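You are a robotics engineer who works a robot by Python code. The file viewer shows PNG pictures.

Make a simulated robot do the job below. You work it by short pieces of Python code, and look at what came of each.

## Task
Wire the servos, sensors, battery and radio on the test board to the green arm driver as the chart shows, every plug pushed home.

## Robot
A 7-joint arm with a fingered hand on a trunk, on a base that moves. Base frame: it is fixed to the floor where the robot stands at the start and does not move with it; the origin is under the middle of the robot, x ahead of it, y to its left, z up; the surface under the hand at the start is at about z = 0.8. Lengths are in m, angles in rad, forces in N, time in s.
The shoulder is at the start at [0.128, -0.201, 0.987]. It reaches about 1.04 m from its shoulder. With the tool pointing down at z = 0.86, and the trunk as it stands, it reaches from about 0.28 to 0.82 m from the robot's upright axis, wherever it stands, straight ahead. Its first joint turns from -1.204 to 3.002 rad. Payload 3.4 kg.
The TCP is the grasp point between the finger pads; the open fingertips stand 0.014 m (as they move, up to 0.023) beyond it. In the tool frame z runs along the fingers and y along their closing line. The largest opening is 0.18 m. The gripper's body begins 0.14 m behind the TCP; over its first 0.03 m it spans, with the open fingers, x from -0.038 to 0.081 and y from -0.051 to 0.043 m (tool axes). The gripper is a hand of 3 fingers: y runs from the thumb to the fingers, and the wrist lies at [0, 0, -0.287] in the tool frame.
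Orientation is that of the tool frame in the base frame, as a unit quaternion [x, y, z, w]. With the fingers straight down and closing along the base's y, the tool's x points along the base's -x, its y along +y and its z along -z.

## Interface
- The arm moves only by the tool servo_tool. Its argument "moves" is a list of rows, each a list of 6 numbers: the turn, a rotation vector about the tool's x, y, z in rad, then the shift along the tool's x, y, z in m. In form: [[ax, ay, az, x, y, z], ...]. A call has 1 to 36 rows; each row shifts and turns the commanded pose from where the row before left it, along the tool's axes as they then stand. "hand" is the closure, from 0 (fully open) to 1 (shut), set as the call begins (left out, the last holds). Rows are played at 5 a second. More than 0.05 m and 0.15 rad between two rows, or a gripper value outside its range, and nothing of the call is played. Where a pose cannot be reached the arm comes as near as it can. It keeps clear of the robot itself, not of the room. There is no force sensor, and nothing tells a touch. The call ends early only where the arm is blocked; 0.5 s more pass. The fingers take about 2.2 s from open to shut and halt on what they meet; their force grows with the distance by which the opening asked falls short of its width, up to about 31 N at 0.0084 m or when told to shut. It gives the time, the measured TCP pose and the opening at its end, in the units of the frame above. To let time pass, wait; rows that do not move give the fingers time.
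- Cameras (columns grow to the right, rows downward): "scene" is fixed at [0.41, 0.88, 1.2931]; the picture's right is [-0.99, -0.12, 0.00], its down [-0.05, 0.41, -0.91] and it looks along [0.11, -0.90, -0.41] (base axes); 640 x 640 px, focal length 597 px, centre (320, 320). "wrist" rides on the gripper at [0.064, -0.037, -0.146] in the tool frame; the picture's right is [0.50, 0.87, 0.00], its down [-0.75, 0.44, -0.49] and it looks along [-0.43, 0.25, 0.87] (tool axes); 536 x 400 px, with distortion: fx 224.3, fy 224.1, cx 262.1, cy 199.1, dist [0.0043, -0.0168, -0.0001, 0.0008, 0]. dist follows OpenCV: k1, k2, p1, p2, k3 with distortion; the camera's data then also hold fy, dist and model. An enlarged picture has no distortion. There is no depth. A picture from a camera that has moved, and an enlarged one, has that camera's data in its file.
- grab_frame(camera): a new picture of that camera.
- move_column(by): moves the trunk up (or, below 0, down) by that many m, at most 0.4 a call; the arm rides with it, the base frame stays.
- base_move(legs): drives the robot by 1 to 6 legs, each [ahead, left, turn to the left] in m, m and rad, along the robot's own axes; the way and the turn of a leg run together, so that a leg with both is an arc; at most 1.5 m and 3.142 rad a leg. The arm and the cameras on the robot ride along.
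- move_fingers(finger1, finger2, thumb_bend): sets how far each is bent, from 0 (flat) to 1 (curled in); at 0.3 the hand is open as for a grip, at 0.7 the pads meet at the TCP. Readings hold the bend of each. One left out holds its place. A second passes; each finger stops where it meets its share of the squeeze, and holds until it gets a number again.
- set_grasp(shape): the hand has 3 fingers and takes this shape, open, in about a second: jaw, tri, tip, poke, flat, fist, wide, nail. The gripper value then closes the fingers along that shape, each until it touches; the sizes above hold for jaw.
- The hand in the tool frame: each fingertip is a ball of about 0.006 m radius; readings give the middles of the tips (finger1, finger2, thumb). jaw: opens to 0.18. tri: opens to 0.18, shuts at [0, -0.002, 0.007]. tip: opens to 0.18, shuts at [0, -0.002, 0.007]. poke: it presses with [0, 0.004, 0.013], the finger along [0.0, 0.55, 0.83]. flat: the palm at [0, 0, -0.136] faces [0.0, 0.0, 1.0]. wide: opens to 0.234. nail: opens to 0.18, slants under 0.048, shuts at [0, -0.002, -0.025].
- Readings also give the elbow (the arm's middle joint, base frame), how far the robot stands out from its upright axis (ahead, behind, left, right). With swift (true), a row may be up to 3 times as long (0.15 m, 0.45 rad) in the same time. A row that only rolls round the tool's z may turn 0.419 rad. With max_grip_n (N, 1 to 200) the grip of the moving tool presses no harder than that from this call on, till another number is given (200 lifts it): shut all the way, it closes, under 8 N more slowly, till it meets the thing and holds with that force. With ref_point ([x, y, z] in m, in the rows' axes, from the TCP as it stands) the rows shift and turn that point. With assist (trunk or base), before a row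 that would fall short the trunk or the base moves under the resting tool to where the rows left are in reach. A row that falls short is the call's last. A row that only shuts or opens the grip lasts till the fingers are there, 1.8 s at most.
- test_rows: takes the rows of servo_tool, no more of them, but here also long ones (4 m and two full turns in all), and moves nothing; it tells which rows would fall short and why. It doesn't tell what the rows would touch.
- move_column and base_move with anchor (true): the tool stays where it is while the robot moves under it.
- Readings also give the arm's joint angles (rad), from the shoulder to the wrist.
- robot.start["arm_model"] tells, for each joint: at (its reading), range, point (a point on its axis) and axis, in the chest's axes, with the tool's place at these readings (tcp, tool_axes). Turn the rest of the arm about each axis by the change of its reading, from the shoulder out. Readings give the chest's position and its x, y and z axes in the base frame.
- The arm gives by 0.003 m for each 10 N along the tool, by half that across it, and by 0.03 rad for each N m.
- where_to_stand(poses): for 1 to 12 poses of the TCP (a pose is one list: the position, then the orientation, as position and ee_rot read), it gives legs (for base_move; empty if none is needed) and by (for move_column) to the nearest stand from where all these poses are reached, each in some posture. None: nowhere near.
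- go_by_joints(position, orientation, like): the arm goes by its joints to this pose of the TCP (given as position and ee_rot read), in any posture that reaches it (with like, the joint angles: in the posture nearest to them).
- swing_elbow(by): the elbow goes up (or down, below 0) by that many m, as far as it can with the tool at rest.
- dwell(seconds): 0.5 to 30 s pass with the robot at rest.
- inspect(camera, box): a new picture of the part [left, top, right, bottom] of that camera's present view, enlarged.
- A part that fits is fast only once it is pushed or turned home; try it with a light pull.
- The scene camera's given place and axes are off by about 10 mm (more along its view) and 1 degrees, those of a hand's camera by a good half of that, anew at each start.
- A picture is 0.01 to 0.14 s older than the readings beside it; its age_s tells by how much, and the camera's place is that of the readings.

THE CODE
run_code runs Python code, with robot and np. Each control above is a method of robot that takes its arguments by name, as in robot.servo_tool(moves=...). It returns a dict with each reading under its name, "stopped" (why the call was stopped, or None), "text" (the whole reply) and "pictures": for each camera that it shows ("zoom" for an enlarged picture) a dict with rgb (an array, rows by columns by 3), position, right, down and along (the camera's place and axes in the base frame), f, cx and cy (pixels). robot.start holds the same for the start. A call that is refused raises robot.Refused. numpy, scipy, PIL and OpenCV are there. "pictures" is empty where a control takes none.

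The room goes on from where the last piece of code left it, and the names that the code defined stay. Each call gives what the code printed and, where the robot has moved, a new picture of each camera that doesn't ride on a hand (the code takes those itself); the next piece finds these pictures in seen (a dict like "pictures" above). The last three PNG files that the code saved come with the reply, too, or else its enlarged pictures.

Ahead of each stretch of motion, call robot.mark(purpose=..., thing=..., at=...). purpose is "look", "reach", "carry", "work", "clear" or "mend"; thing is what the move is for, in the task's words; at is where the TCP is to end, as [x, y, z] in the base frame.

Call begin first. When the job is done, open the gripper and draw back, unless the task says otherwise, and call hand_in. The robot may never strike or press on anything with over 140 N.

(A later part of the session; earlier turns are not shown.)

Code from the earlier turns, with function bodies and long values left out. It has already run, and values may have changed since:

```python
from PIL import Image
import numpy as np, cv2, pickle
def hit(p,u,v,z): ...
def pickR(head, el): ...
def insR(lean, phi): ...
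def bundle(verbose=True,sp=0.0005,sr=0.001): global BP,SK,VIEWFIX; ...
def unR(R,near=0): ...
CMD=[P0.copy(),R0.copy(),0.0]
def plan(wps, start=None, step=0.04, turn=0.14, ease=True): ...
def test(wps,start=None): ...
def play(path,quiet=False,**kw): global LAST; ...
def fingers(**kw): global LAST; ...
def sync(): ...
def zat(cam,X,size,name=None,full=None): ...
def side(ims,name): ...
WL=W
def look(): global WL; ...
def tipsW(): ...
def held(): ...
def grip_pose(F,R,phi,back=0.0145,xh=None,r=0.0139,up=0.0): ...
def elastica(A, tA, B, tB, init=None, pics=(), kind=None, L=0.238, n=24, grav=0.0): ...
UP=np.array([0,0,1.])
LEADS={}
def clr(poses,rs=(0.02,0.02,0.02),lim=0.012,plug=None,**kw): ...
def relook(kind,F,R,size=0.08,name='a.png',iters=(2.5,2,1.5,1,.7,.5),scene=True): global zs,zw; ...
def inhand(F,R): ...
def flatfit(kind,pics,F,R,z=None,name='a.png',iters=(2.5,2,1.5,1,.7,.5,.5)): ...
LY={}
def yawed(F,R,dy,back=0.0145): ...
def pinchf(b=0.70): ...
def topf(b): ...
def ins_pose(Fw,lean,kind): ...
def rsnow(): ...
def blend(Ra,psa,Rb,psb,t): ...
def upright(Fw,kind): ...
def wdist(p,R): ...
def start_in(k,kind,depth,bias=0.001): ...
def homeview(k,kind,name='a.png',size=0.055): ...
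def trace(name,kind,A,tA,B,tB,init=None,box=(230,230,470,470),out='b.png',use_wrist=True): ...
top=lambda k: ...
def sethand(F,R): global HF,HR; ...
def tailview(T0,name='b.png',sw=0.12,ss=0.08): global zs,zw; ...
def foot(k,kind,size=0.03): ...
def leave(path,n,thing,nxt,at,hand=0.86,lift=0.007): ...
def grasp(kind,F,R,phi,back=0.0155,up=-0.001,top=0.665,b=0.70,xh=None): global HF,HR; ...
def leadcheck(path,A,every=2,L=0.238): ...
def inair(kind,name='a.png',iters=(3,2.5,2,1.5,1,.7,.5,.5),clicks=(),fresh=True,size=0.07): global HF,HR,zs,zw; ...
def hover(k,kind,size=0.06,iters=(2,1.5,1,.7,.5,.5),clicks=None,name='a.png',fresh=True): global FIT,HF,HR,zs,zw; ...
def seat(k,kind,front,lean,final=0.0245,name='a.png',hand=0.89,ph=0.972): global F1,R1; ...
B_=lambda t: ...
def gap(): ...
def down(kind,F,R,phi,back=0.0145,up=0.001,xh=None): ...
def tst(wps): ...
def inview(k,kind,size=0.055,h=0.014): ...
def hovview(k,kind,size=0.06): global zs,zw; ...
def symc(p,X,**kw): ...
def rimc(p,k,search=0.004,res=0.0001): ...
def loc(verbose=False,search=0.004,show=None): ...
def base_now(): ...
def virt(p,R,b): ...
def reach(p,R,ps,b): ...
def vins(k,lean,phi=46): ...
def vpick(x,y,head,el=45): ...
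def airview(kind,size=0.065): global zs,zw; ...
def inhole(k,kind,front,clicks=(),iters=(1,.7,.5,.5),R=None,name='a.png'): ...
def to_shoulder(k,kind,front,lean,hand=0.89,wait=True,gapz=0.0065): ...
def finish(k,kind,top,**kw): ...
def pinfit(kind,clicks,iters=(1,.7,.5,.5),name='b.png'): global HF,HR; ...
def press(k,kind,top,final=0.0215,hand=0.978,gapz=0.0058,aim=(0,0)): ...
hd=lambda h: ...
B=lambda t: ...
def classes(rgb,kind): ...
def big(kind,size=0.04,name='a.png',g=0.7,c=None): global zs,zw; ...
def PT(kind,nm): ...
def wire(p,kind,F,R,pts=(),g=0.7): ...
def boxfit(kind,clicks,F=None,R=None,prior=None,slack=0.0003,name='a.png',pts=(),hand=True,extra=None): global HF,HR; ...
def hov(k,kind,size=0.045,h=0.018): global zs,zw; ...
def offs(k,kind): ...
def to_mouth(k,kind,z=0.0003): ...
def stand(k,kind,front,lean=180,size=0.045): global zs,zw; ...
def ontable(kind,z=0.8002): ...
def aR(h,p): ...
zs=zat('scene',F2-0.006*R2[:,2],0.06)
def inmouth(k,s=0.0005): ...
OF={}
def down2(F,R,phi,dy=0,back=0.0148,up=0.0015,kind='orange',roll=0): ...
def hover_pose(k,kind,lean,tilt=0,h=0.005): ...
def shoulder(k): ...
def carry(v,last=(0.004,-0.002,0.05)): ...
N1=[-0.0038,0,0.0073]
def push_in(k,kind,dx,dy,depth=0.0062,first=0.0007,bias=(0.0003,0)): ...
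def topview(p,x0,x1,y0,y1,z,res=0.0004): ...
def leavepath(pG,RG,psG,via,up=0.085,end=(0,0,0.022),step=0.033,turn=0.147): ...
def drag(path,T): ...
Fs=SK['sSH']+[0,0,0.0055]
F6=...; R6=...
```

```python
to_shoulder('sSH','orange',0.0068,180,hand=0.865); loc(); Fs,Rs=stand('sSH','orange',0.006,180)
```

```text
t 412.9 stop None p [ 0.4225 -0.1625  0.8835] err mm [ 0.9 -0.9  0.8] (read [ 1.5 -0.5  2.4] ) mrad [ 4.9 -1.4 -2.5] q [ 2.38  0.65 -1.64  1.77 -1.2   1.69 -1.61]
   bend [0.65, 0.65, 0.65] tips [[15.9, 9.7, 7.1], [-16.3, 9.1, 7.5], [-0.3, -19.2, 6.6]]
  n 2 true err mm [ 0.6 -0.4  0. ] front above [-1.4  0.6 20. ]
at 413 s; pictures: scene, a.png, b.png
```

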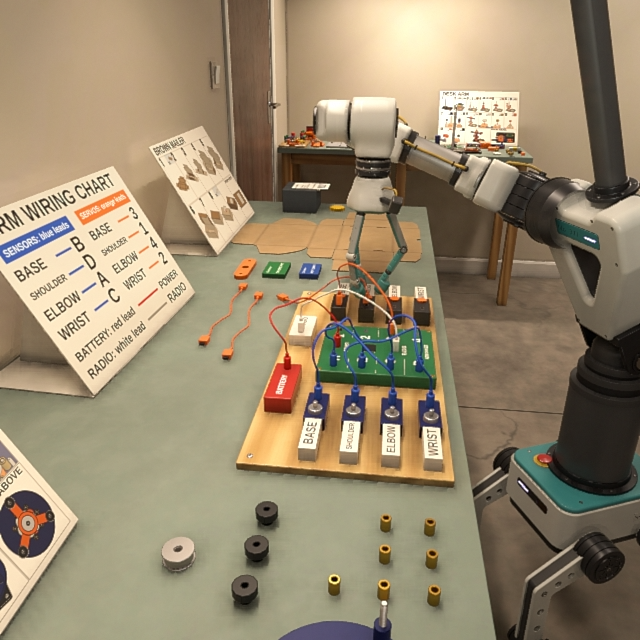

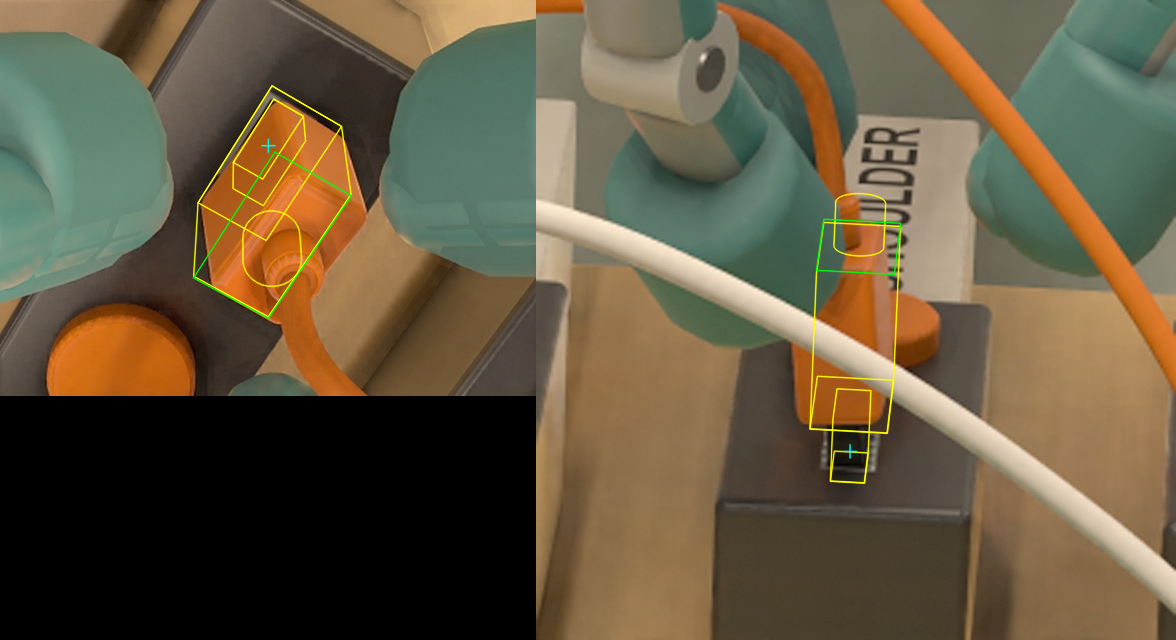

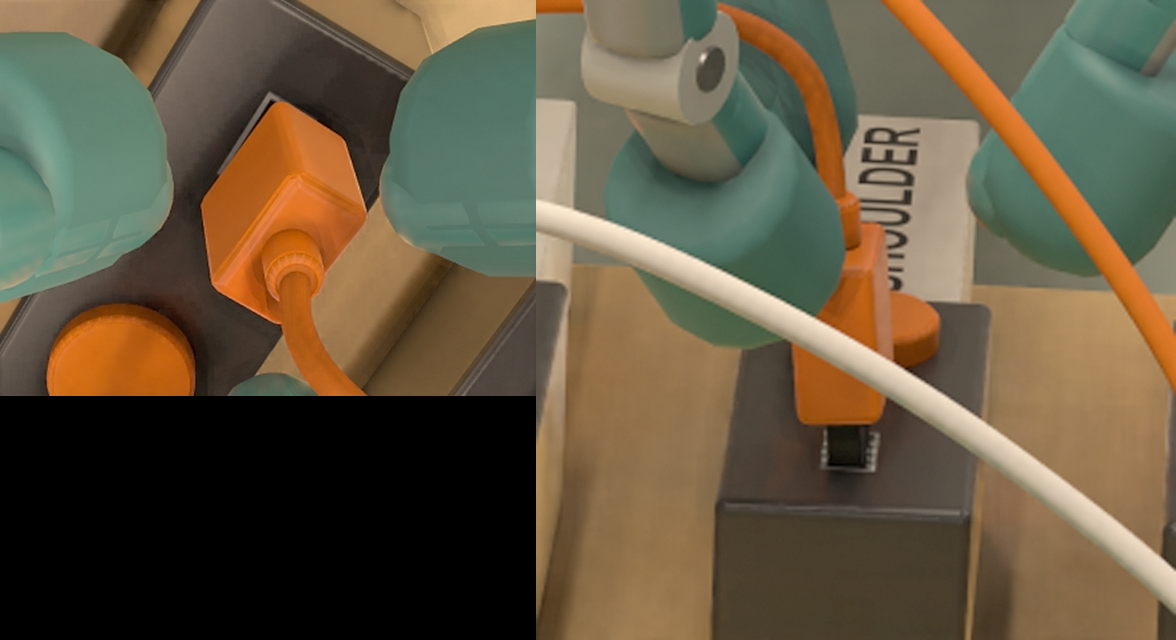

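```python
F6,R6=boxfit('orange',[('w','ft1',(278,101)),('w','ft2',(201,205)),('w','fb1',(344,139)),('w','rt1',(298,175)),('w','rt2',(212,284)),('w','rb1',(367,213)),('w','B',(295,280)),('s','ft1',(342,423)),('s','fb1',(263,423)),('s','rt2',(346,225)),('s','rt1',(335,270))],F=Fs,R=Rs,prior=inmouth('sSH'),hand=False,name='b.png')
sh=shoulder('sSH')
if np.linalg.norm((sh-SK['sSH'])[:2])<0.005 and sh[2]-SK['sSH'][2]<0.0272:
    finish('sSH','orange',top=np.r_[SK['sSH'][:2]+(sh-SK['sSH'])[:2]*0.8,SK['sSH'][2]+0.0272],final=0.0225,hand=0.978,aim=(0,0),gapz=0.0062)
```

```text
res mm [0.5 0.2 0.2 0.2 0.4 0.3 0.3 0.3 0.7 0.3 0.4] off [-0.1  0.  -0.1] F [ 0.4223 -0.1619  0.8487] head 172.5 pitch 85.0 x [-0.09  -0.996 -0.004]
front [ 0.569  -0.3659  6.2188] shoulder [ 2.3026 -0.5947 26.1422] tips [[10.3, 15.5, 33.3], [9.6, -16.7, 32.8], [-18.6, -0.6, 33.7]] tcp [ 0.5701 -0.4285 40.3419]
t 414.7 stop None p [ 0.4221 -0.1629  0.8737] err mm [ 0.4 -1.4  8.7] (read [-0.9 -1.3  9.2] ) mrad [ 1.  -1.8 -3.3] q [ 2.36  0.66 -1.64  1.78 -1.22  1.67 -1.61]
   bend [0.69, 0.7, 0.69] tips [[8.2, 4.1, 6.0], [-5.3, 2.4, 6.0], [-0.2, -5.8, 6.5]]
  n 2 true err mm [-0.9 -0.9  8.7] front above [-2.9  0.2 10.9]
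tcp over socket [-0.9 -0.9 31.2]
at 415 s; pictures: scene, b.png, a.png, c.png
```

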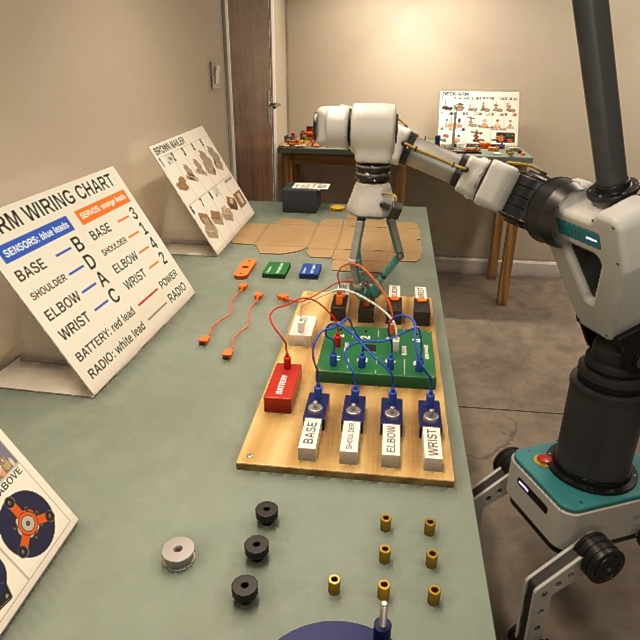

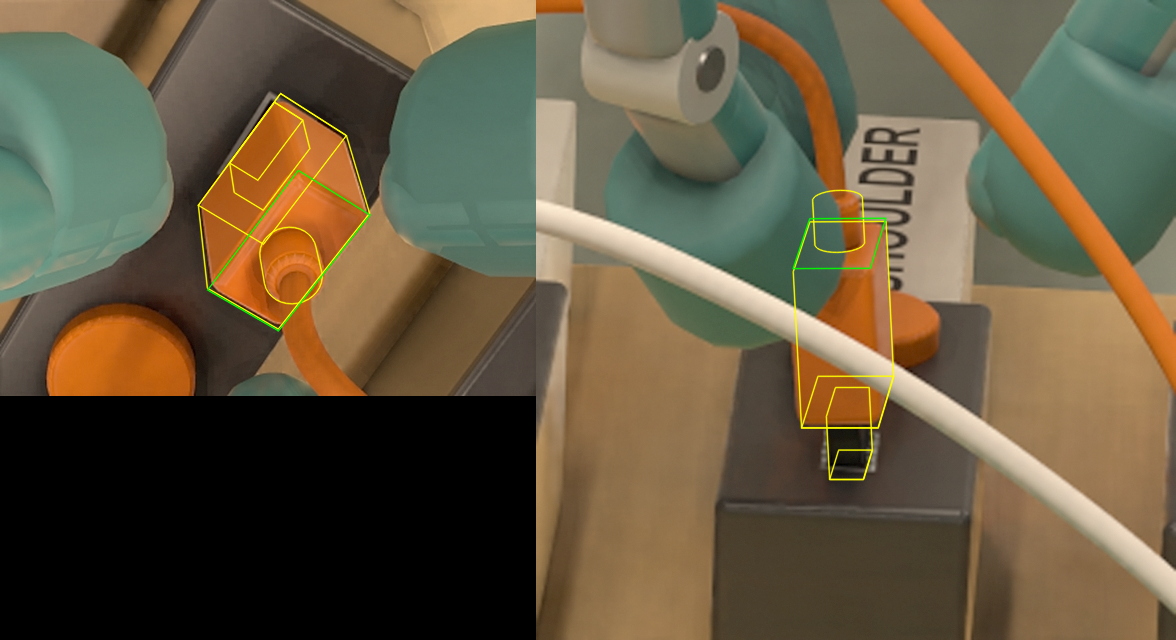

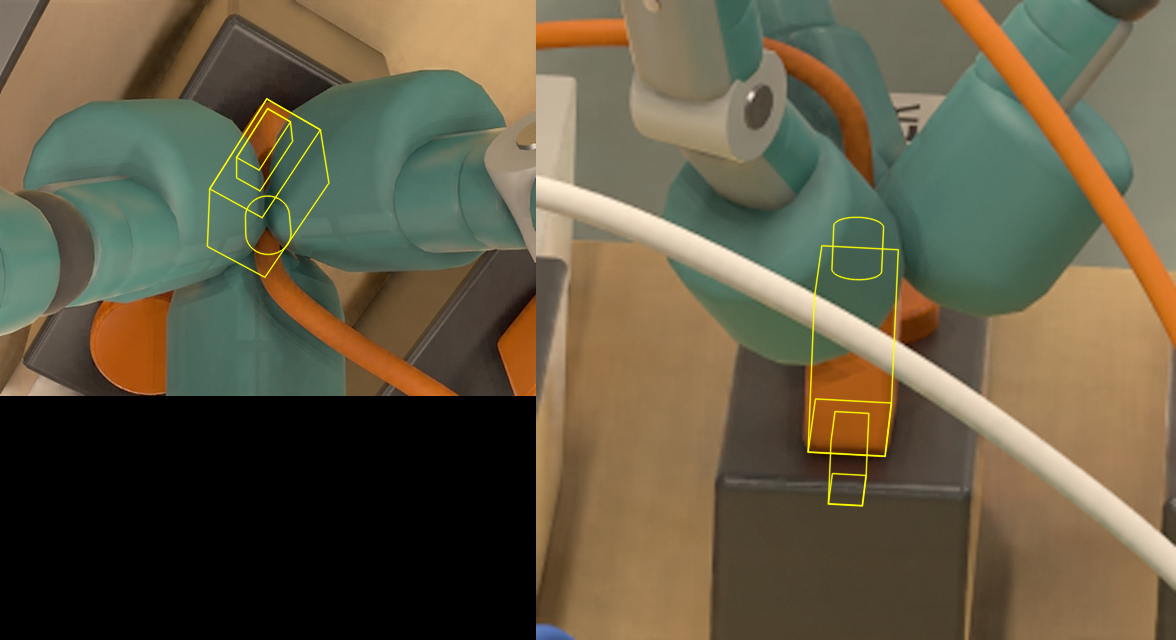

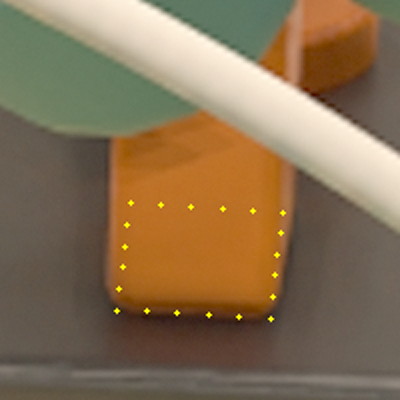

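```python
T0=np.array([0.612,-0.25,0.81]); tailview(T0,'a.png',sw=0.14,ss=0.09)
Fo,Ro=flatfit('orange',[zat('scene',OF['o3n'][0],0.06)],OF['o3n'][0],hd(91.5),name=None); Ro=hd(91.5); Fo=Fo+[0,0.0006,0]
LEADS.pop('o3t'); LEADS['o2']=elastica(top('sSH'),UP,np.array([0.595,-0.242,0.815]),-aR(-30,20)[:,2])
pG,RG=grip_pose(Fo,Ro,44,back=0.0158,up=0.0012,r=0.0162); psG=np.degrees(unR(RG,np.pi)[1]); print(clr([(pG,RG)],rs=(0.0197,)*3,skip=('o3n',)))
path=leavepath(pG,RG,psG,[((0.50,-0.125,0.985),0.35),((0.63,-0.04,0.93),0.88)],up=0.085)
```

```text
F [0.6533 0.0001 0.8048] head 92.9 off [-0.   0.  -0.2] [108]
{'table': (-1.5, 'f0.0', 0), 'o4n': (3.4, 'f0.1', 0)}
17 (6, 'every row is in reach') {} {'lead o1': (-4.7, 'f0.1', 0), 'lead o2': (6.6, 'f1.0', 0)}
at 415 s; pictures: scene, a.png
```

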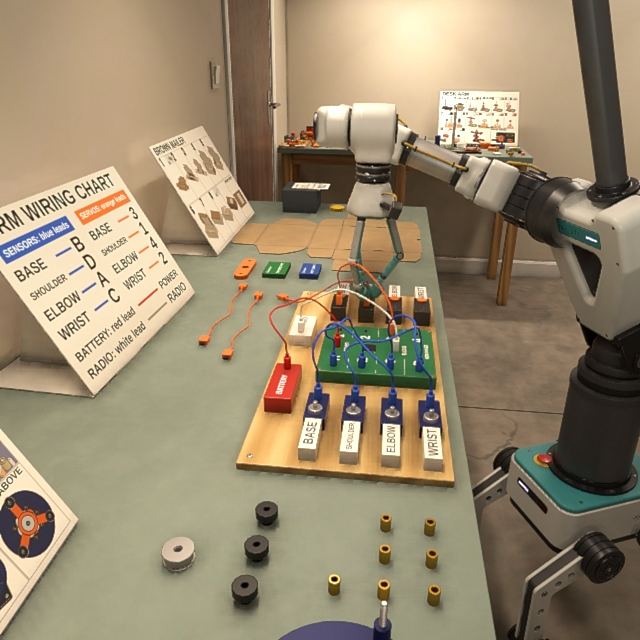

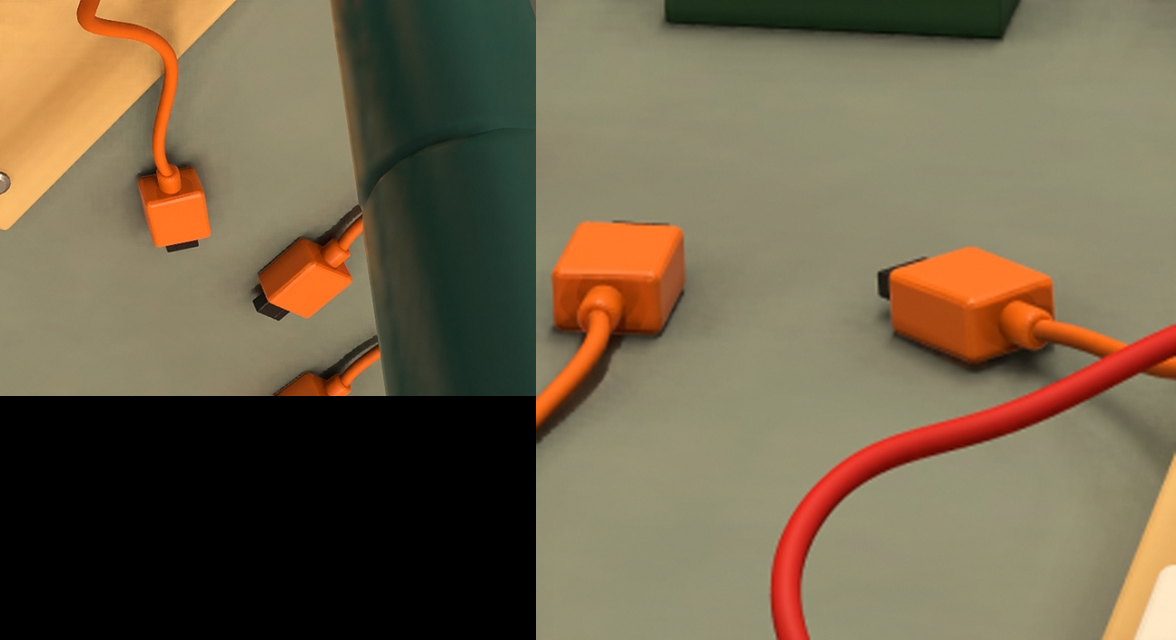

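```python
Fq,Rq=flatfit('orange',[zat('wrist',np.array([0.604,-0.262,0.805]),0.08,full=WL),zat('scene',np.array([0.604,-0.262,0.805]),0.06)],hit(zs,388,285,0.8048)+[0.003,-0.002,0],hd(-47),name='c.png'); LY['o2f']=('orange',Fq,Rq)
tgt=SK['sEL']
leave(path,3,'orange plug in the SHOULDER servo','orange lead for the ELBOW servo',pG,hand=0.855,lift=0.015)
F1,R1=relook('orange',Fo,Ro,size=0.07); Image.fromarray(foot('sSH','orange')).save('b.png')
```

```text
F [ 0.6058 -0.2766  0.8048] head -43.3 off [-0.7 -0.2  0.1] [68, 70]
t 419.6 stop None p [ 0.6532 -0.0172  0.8389] err mm [-0.5 -2.7  0.3] (read [ 0.4 -2.2  0.4] ) mrad [-6.5 -0.5  3.5] q [ 2.03  0.69 -1.63  1.23 -0.96  0.98 -0.84]
   bend [0.64, 0.64, 0.64] tips [[16.8, 9.7, 7.0], [-17.4, 9.9, 8.1], [0.2, -19.7, 6.6]]
  n 2 true err mm [-0.3 -1.9  0.4] front above [284.2 159.9 -16.1]
F [0.6537 0.0009 0.8049] moved [0.3 0.2 0.1] head 92.1 pitch down -0.8 x [-0.999  -0.0356 -0.0271] off [-0.3 -0.3  0.2] [67, 109]
at 420 s; pictures: scene, c.png, a.png, b.png
```

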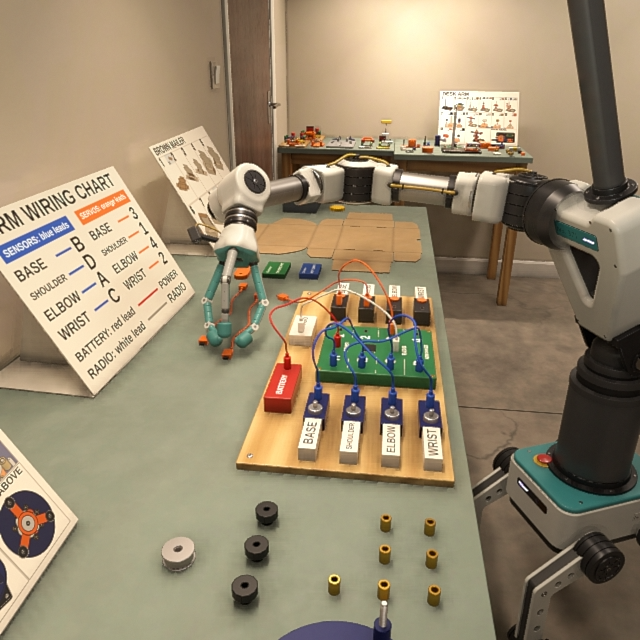

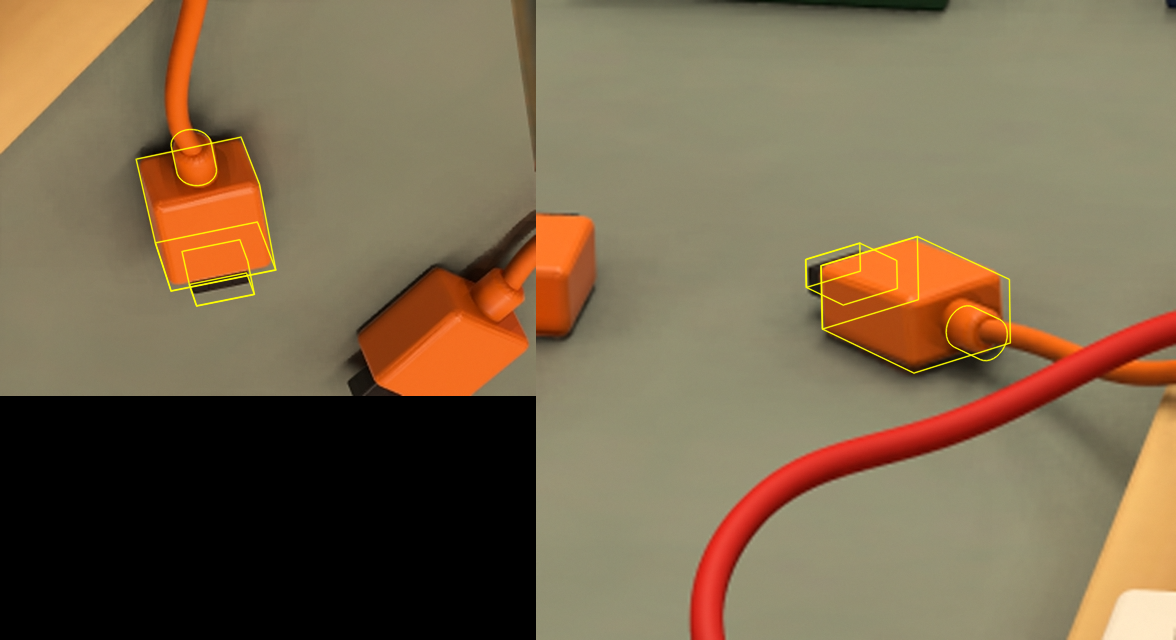

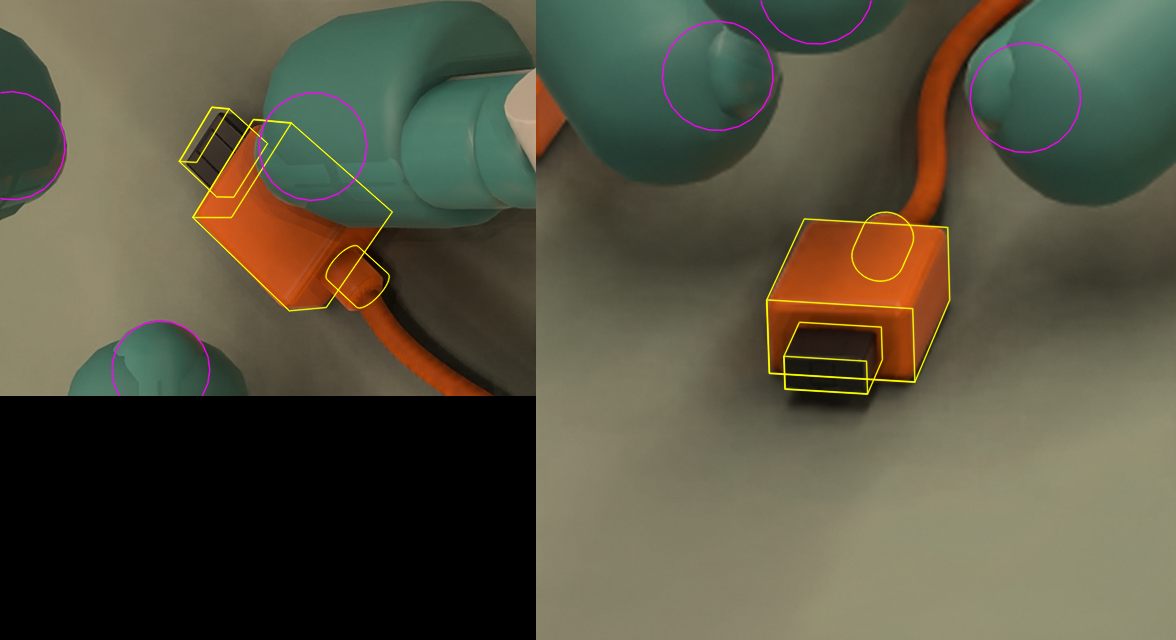

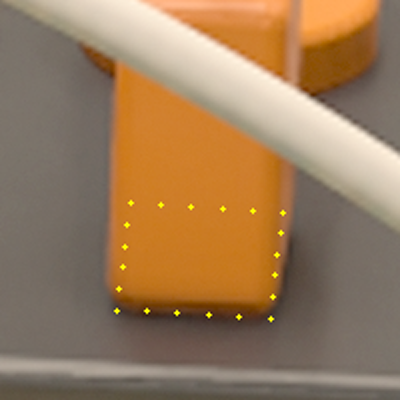

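```python
F1[2]=0.8048; R1=hd(92)
F2,R2=down2(F1,R1,43,back=0.0157,up=0.0012)
```

```text
t 421.0 stop None p [ 0.6552 -0.0142  0.8182] err mm [1.  0.2 1.5] (read [0.7 0.9 1.5] ) mrad [ 3.5  3.5 -6. ] q [ 1.97  0.7  -1.61  1.24 -0.95  0.94 -0.88]
   bend [0.65, 0.64, 0.64] tips [[15.7, 8.9, 6.6], [-17.1, 9.5, 7.0], [0.2, -19.7, 6.6]]
  n 1 true err mm [1.5 0.7 1.1] front above [286.4 163.  -37. ]
F [0.6534 0.0012 0.8034] moved [-0.2  0.3 -1.4] head 92.6 pitch down 4.1 x [-0.9975 -0.0414  0.0569] off [-0.1 -0.5  0.7] [127, 95]
to go mm [-1.7 -0.5 -2.5] tips z [0.8067 0.8061 0.8277] tips in plug frame [[-17.1, 3.1, -16.6], [15.6, 0.7, -16.1], [-0.7, 24.6, 1.6]]
at 421 s; pictures: scene, a.png
```

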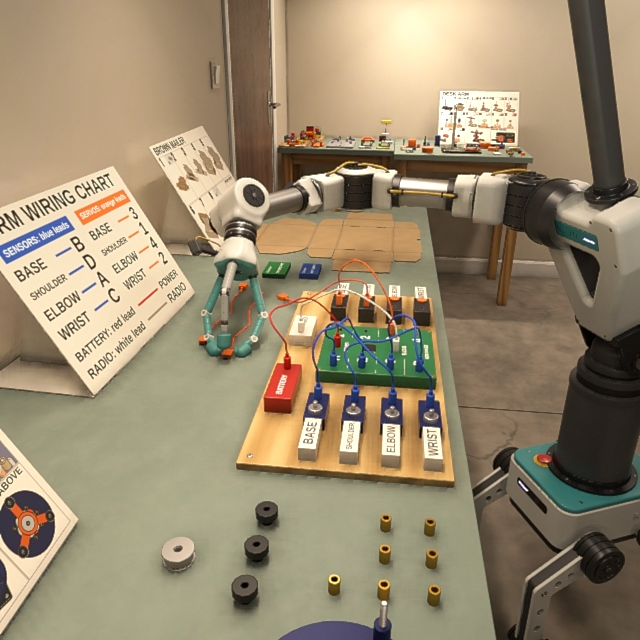

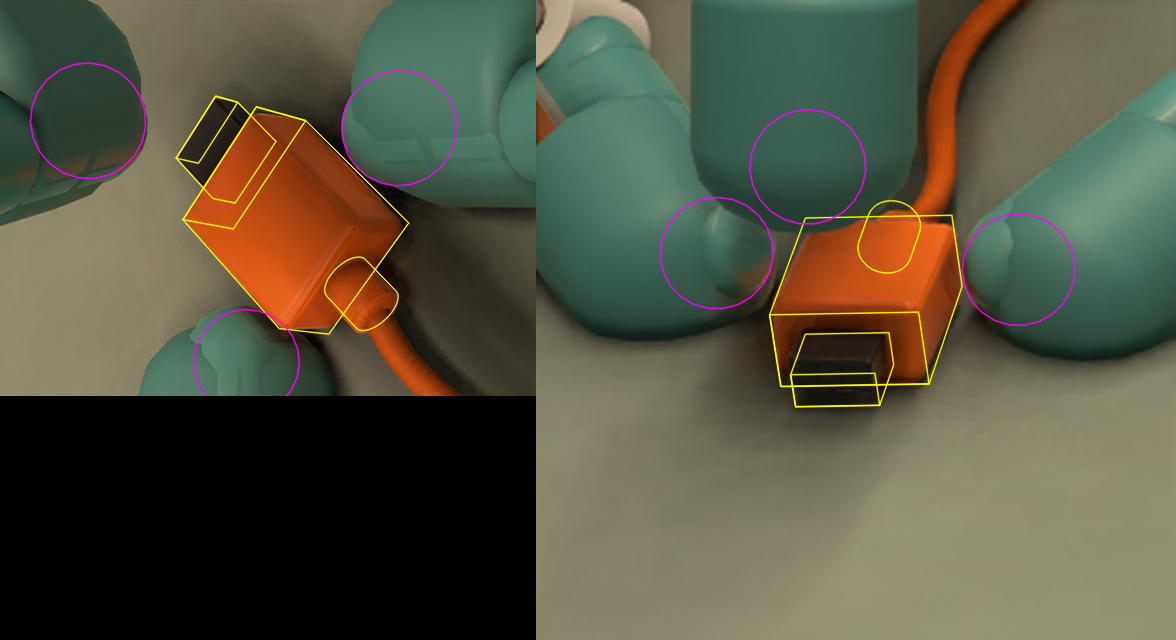

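```python
fingers(finger1=.688,finger2=.688,thumb_bend=.67); loc(); print(gap())
HF,HR=inhand(F1+0.003*R1[:,2],R1); big('orange',name='b.png'); print(np.round(tipsW(),4))
```

```text
t 422.0 stop None p [ 0.655  -0.0139  0.8178] err mm [0.8 0.4 1.1] (read [0.4 1.1 1.1] ) mrad [ 3.8  3.1 -6.3] q [ 1.97  0.7  -1.61  1.24 -0.95  0.94 -0.88]
   bend [0.66, 0.66, 0.67] tips [[11.9, 3.9, 10.2], [-11.4, 7.0, 9.0], [-0.3, -12.6, 7.4]]
  n 1 true err mm [1.3 0.9 0.6] front above [286.2 163.2 -37.4]
0.023535929979501553
phi 42.8 skew -0.4 pinch side/up/back [ 1.6  2.  14.1] x axis [-1.    0.01 -0.  ]
[[ 0.6672 -0.0083  0.8075]
 [ 0.644  -0.0119  0.8061]
 [ 0.6548  0.0005  0.8216]]
at 422 s; pictures: scene, b.png
```

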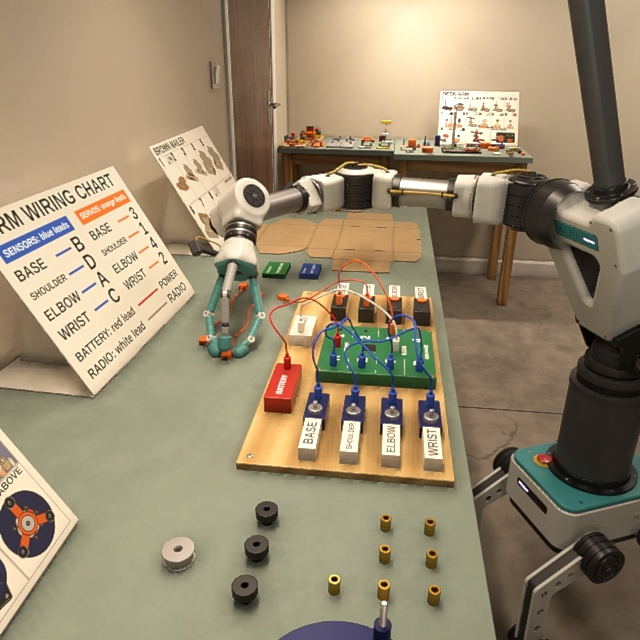

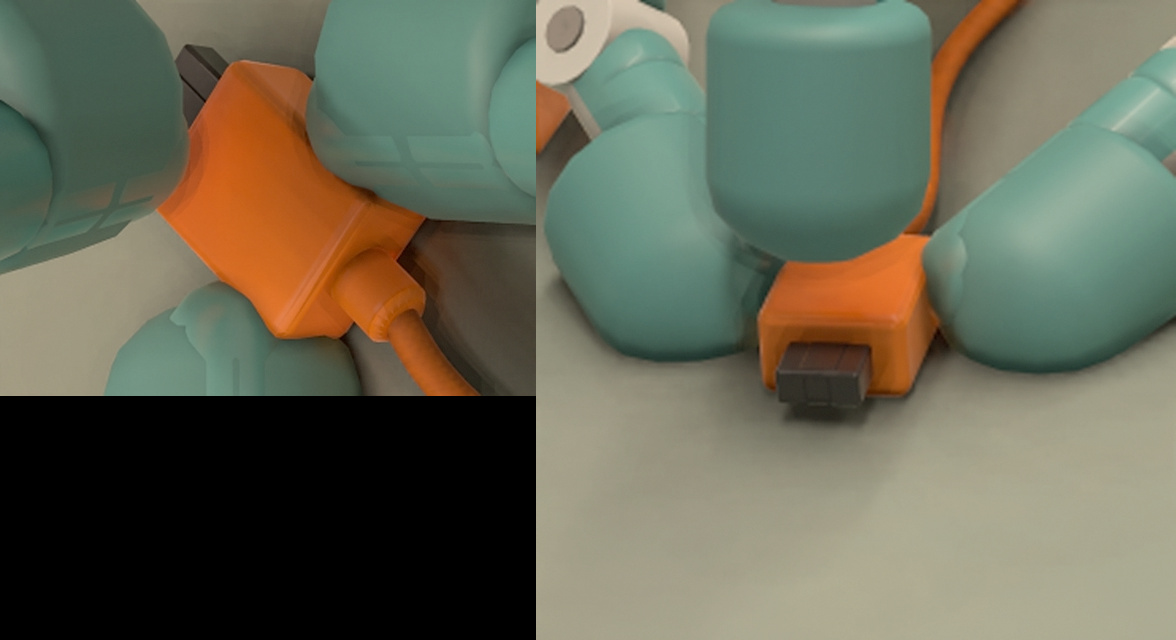

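```python
F6,R6=boxfit('orange',[('w','ft1',(234,61)),('w','fb1',(298,68)),('w','rt1',(371,195)),('w','rt2',(279,337)),('w','rb2',(338,336)),('w','B',(404,318)),('w',N1,(198,46)),('s','ft1',(223,316)),('s','ft2',(364,324)),('s','fb1',(227,388)),('s','fb2',(368,396)),('s',[0,0,0.0073],(283,390))],F=F1+0.002*R1[:,2],R=R1,prior=ontable('orange'))
LY.pop('o3n'); pI,RI=hover_pose('sEL','orange',180,2); psI=np.degrees(unR(RI,np.radians(270))[1]); print(pI,psI,clr([(pI-[0,0,0.008],RI)],rs=rsnow()))
sync(); c=CMD[0].copy(); Rc=CMD[1].copy(); pc=np.degrees(CMD[2])
W=lambda x,y,z,h,e:(np.array([x,y,z]),pickR(h,e),h+90)
wA=[(c+[0,-0.002,0.028],Rc,pc),W(0.655,-0.058,0.93,93,31),W(0.653,-0.148,1.03,97,25),W(0.64,-0.23,1.098,104,24),W(0.575,-0.30,1.108,114,24),W(0.492,-0.338,1.10,120,25)]
wB=[W(0.472,-0.327,1.06,121,30),W(0.435,-0.272,1.012,128,50),W(0.396,-0.21,0.957,148,88),(pI+[0.008,-0.008,0.036],*blend(pickR(148,88),np.radians(238),RI,np.radians(psI),0.82)),(pI+[0,0,0.014],RI,psI)]
pathA=plan(wA,step=0.025,turn=0.12); print(len(pathA),test(wA+wB+[(pI,RI,psI)]),clr(plan(wA+wB)[1:],rs=rsnow(),plug='orange',lim=0.02))
print(drag(pathA[:13],[0.652,-0.258,0.8045]))
```

```text
res mm [0.3 0.2 0.2 0.3 0.4 0.5 0.3 0.2 0.2 0.2 0.2 0.4] off [-0.3 -0.2  0.2] F [0.6548 0.0041 0.8046] head 91.8 pitch 1.3 x [-0.999 -0.032 -0.019]
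phi 41.5 skew -0.2 pinch side/up/back [ 0.5  1.8 14.2] x axis [-1.    0.02  0.01]
roll -1.0
[ 0.3584 -0.1595  0.8736] 267.37780231434664 {'servo': (4.4, 'f2.0', 0)}
24 (11, 'every row is in reach') {'servo': (19.0, 'tip', 29)}
[[0.652, -0.256, 0.235], [0.652, -0.256, 0.235], [0.652, -0.256, 0.232], [0.652, -0.256, 0.228], [0.652, -0.256, 0.224], [0.652, -0.256, 0.223], [0.652, -0.256, 0.223], [0.652, -0.256, 0.223], [0.652, -0.256, 0.225], [0.652, -0.256, 0.229], [0.652, -0.248, 0.231], [0.652, -0.208, 0.23], [0.651, -0.184, 0.243]]
at 422 s; pictures: scene, a.png
```

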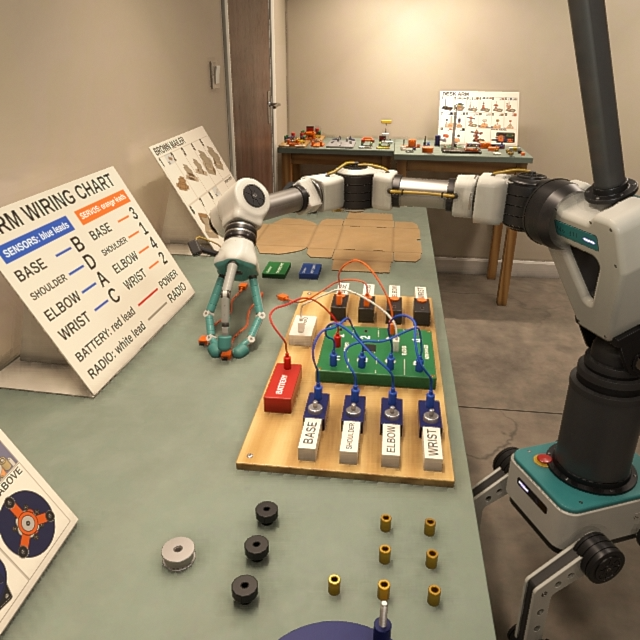

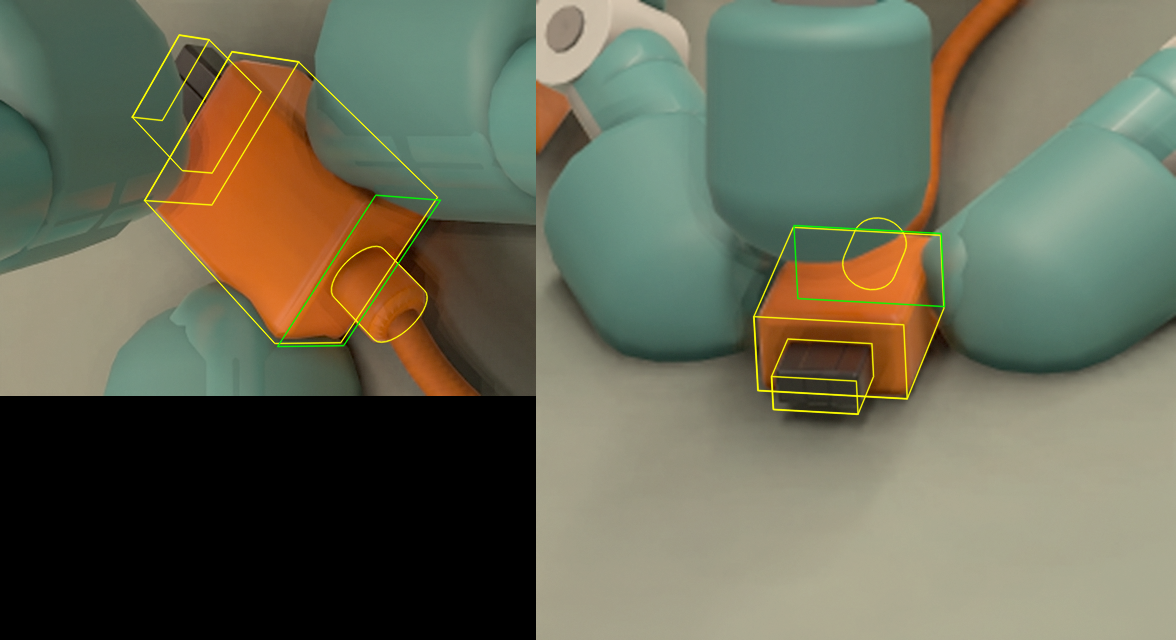

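```python
robot.mark(purpose='carry',thing='orange lead to the ELBOW servo',at=pI.tolist())
play(pathA[:3],quiet=True); print(gap())
if gap()>0.0215:
    play(pathA[3:]); print(gap())
    zs=zat('scene',np.array([0.51,-0.37,0.95]),0.36); zt=zat('scene',np.array([0.52,-0.38,0.84]),0.12); side([zs['rgb'],zt['rgb']],'a.png'); Image.fromarray(cv2.resize(WL['rgb'],(1072,800),interpolation=cv2.INTER_CUBIC)).save('b.png')
```

```text
0.02481310137810266
t 427.9 stop None p [ 0.4928 -0.3383  1.1004] err mm [ 0.8 -0.3  0.4] (read [ 1.5 -0.6  0.9] ) mrad [-3.8  2.2  4. ] q [ 2.1   1.23 -1.25  1.37 -0.45  1.76 -1.15]
   bend [0.66, 0.66, 0.67] tips [[12.8, 7.4, 10.4], [-11.9, 7.4, 9.3], [-0.3, -12.6, 7.4]]
0.024724481794367297
at 429 s; pictures: scene, a.png, b.png
```

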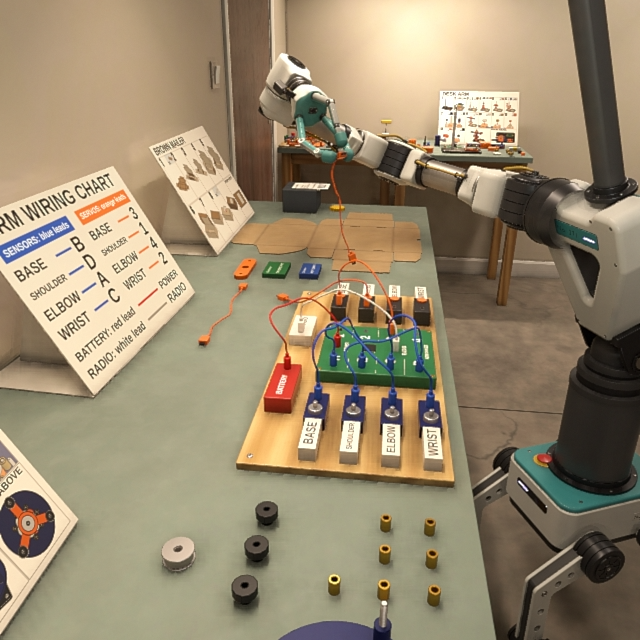

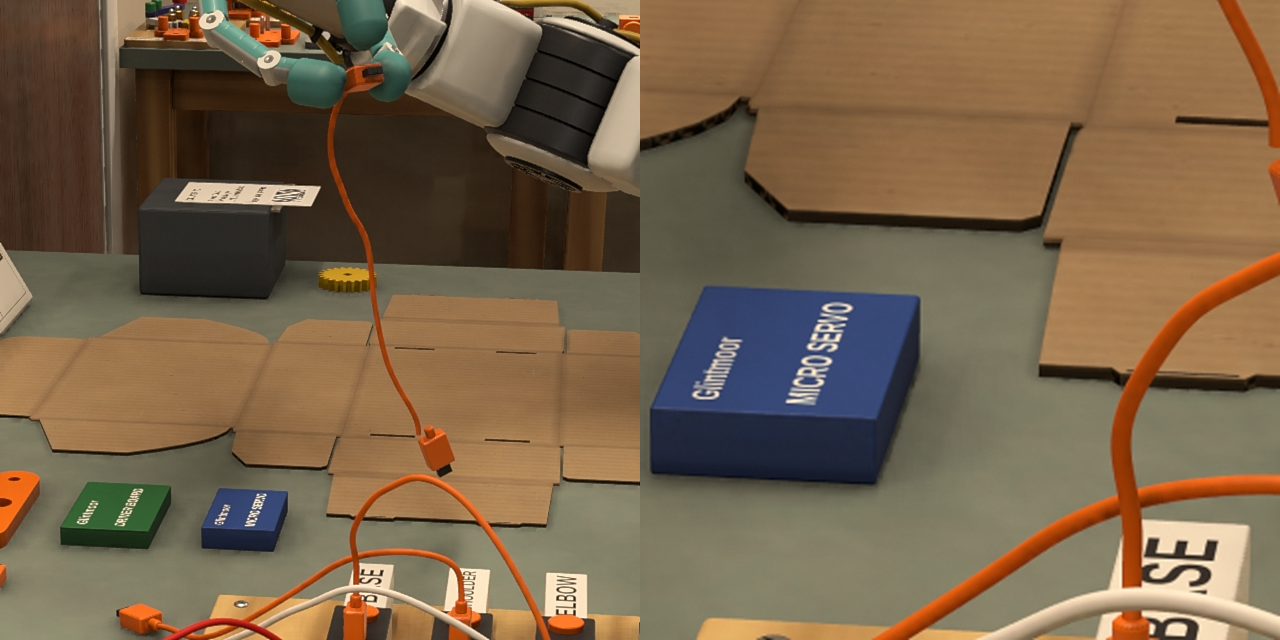

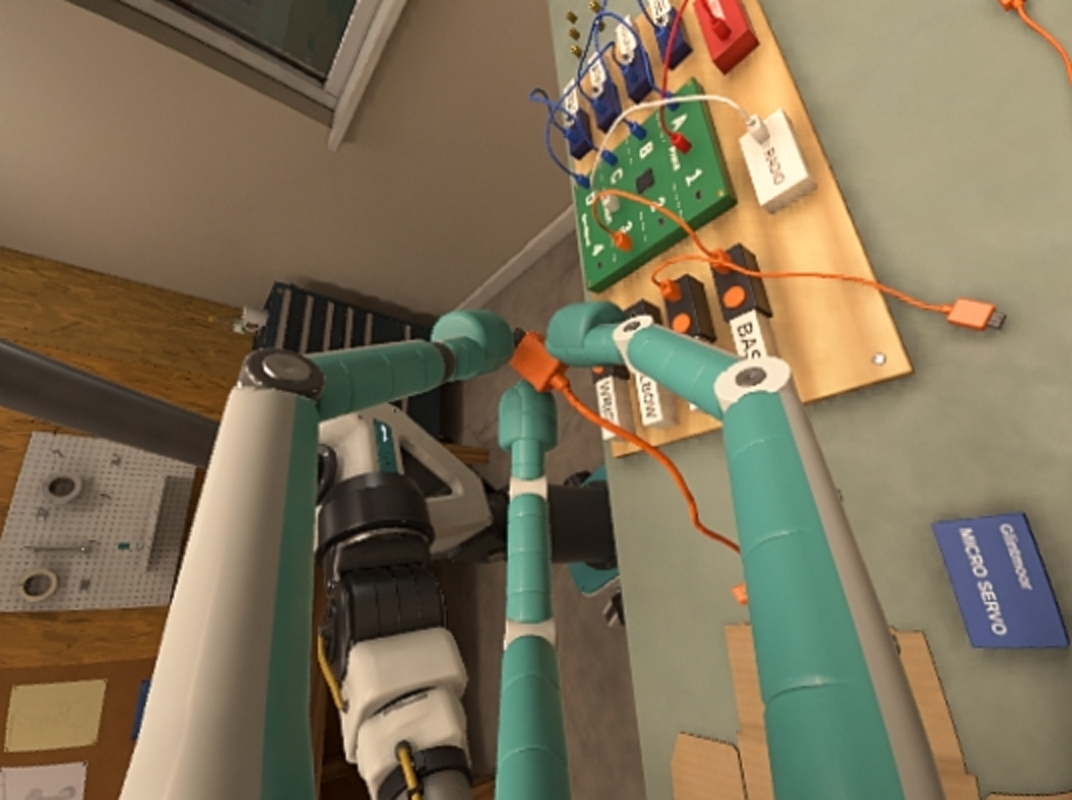

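```python
import time
ims=[]
for i in range(6):
    zt=zat('scene',np.array([0.51,-0.38,0.86]),0.2); ims.append(zt['rgb'][120:520,:][::2,::2]); time.sleep(0.12)
Image.fromarray(np.concatenate([np.concatenate(ims[:3],1),np.concatenate(ims[3:],1)],0)).save('a.png')
```

```text
at 432 s; pictures: a.png
```

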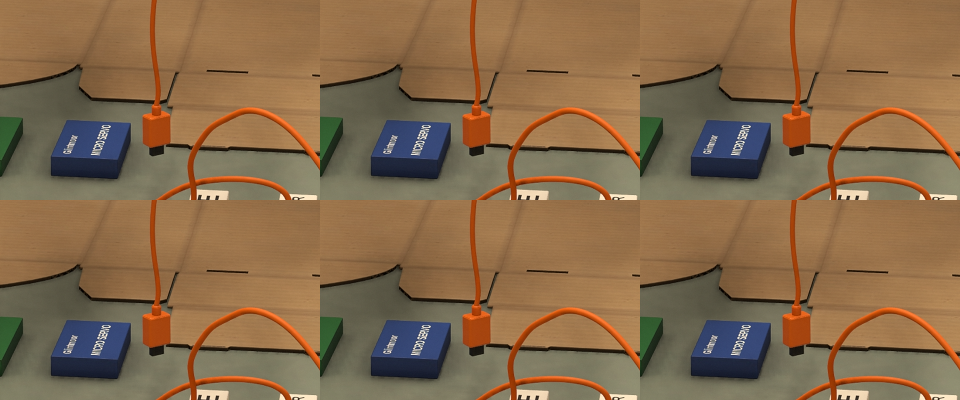

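```python
LAST=robot.dwell(seconds=0.5); ims=[]; t0=time.time()
for i in range(6):
    zt=zat('scene',np.array([0.51,-0.38,0.86]),0.2); ims.append(zt['rgb'][120:520,:][::2,::2])
print(time.time()-t0)
Image.fromarray(np.concatenate([np.concatenate(ims[:3],1),np.concatenate(ims[3:],1)],0)).save('a.png')
```

```text
3.7683639526367188
at 432 s; pictures: scene, a.png
```

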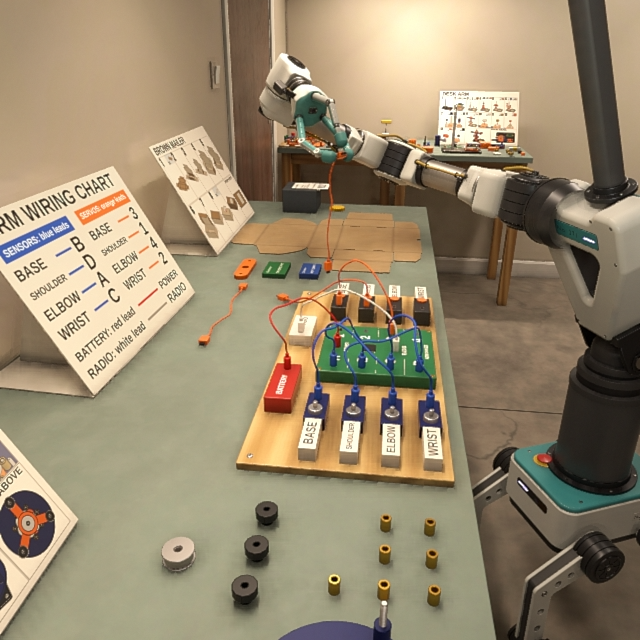

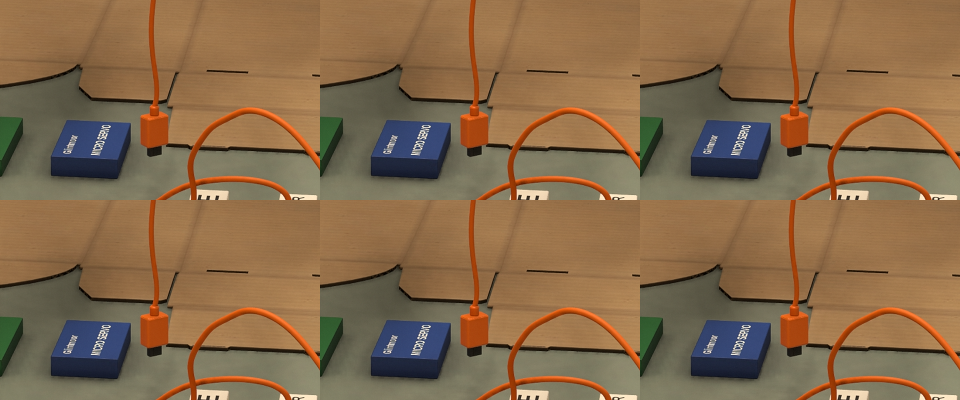

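```python
look(); T0=np.array([0.512,-0.372,0.845]); tailview(T0,'a.png',sw=0.12,ss=0.08); big('orange',name='b.png')
```

```text
at 432 s; pictures: a.png, b.png
```

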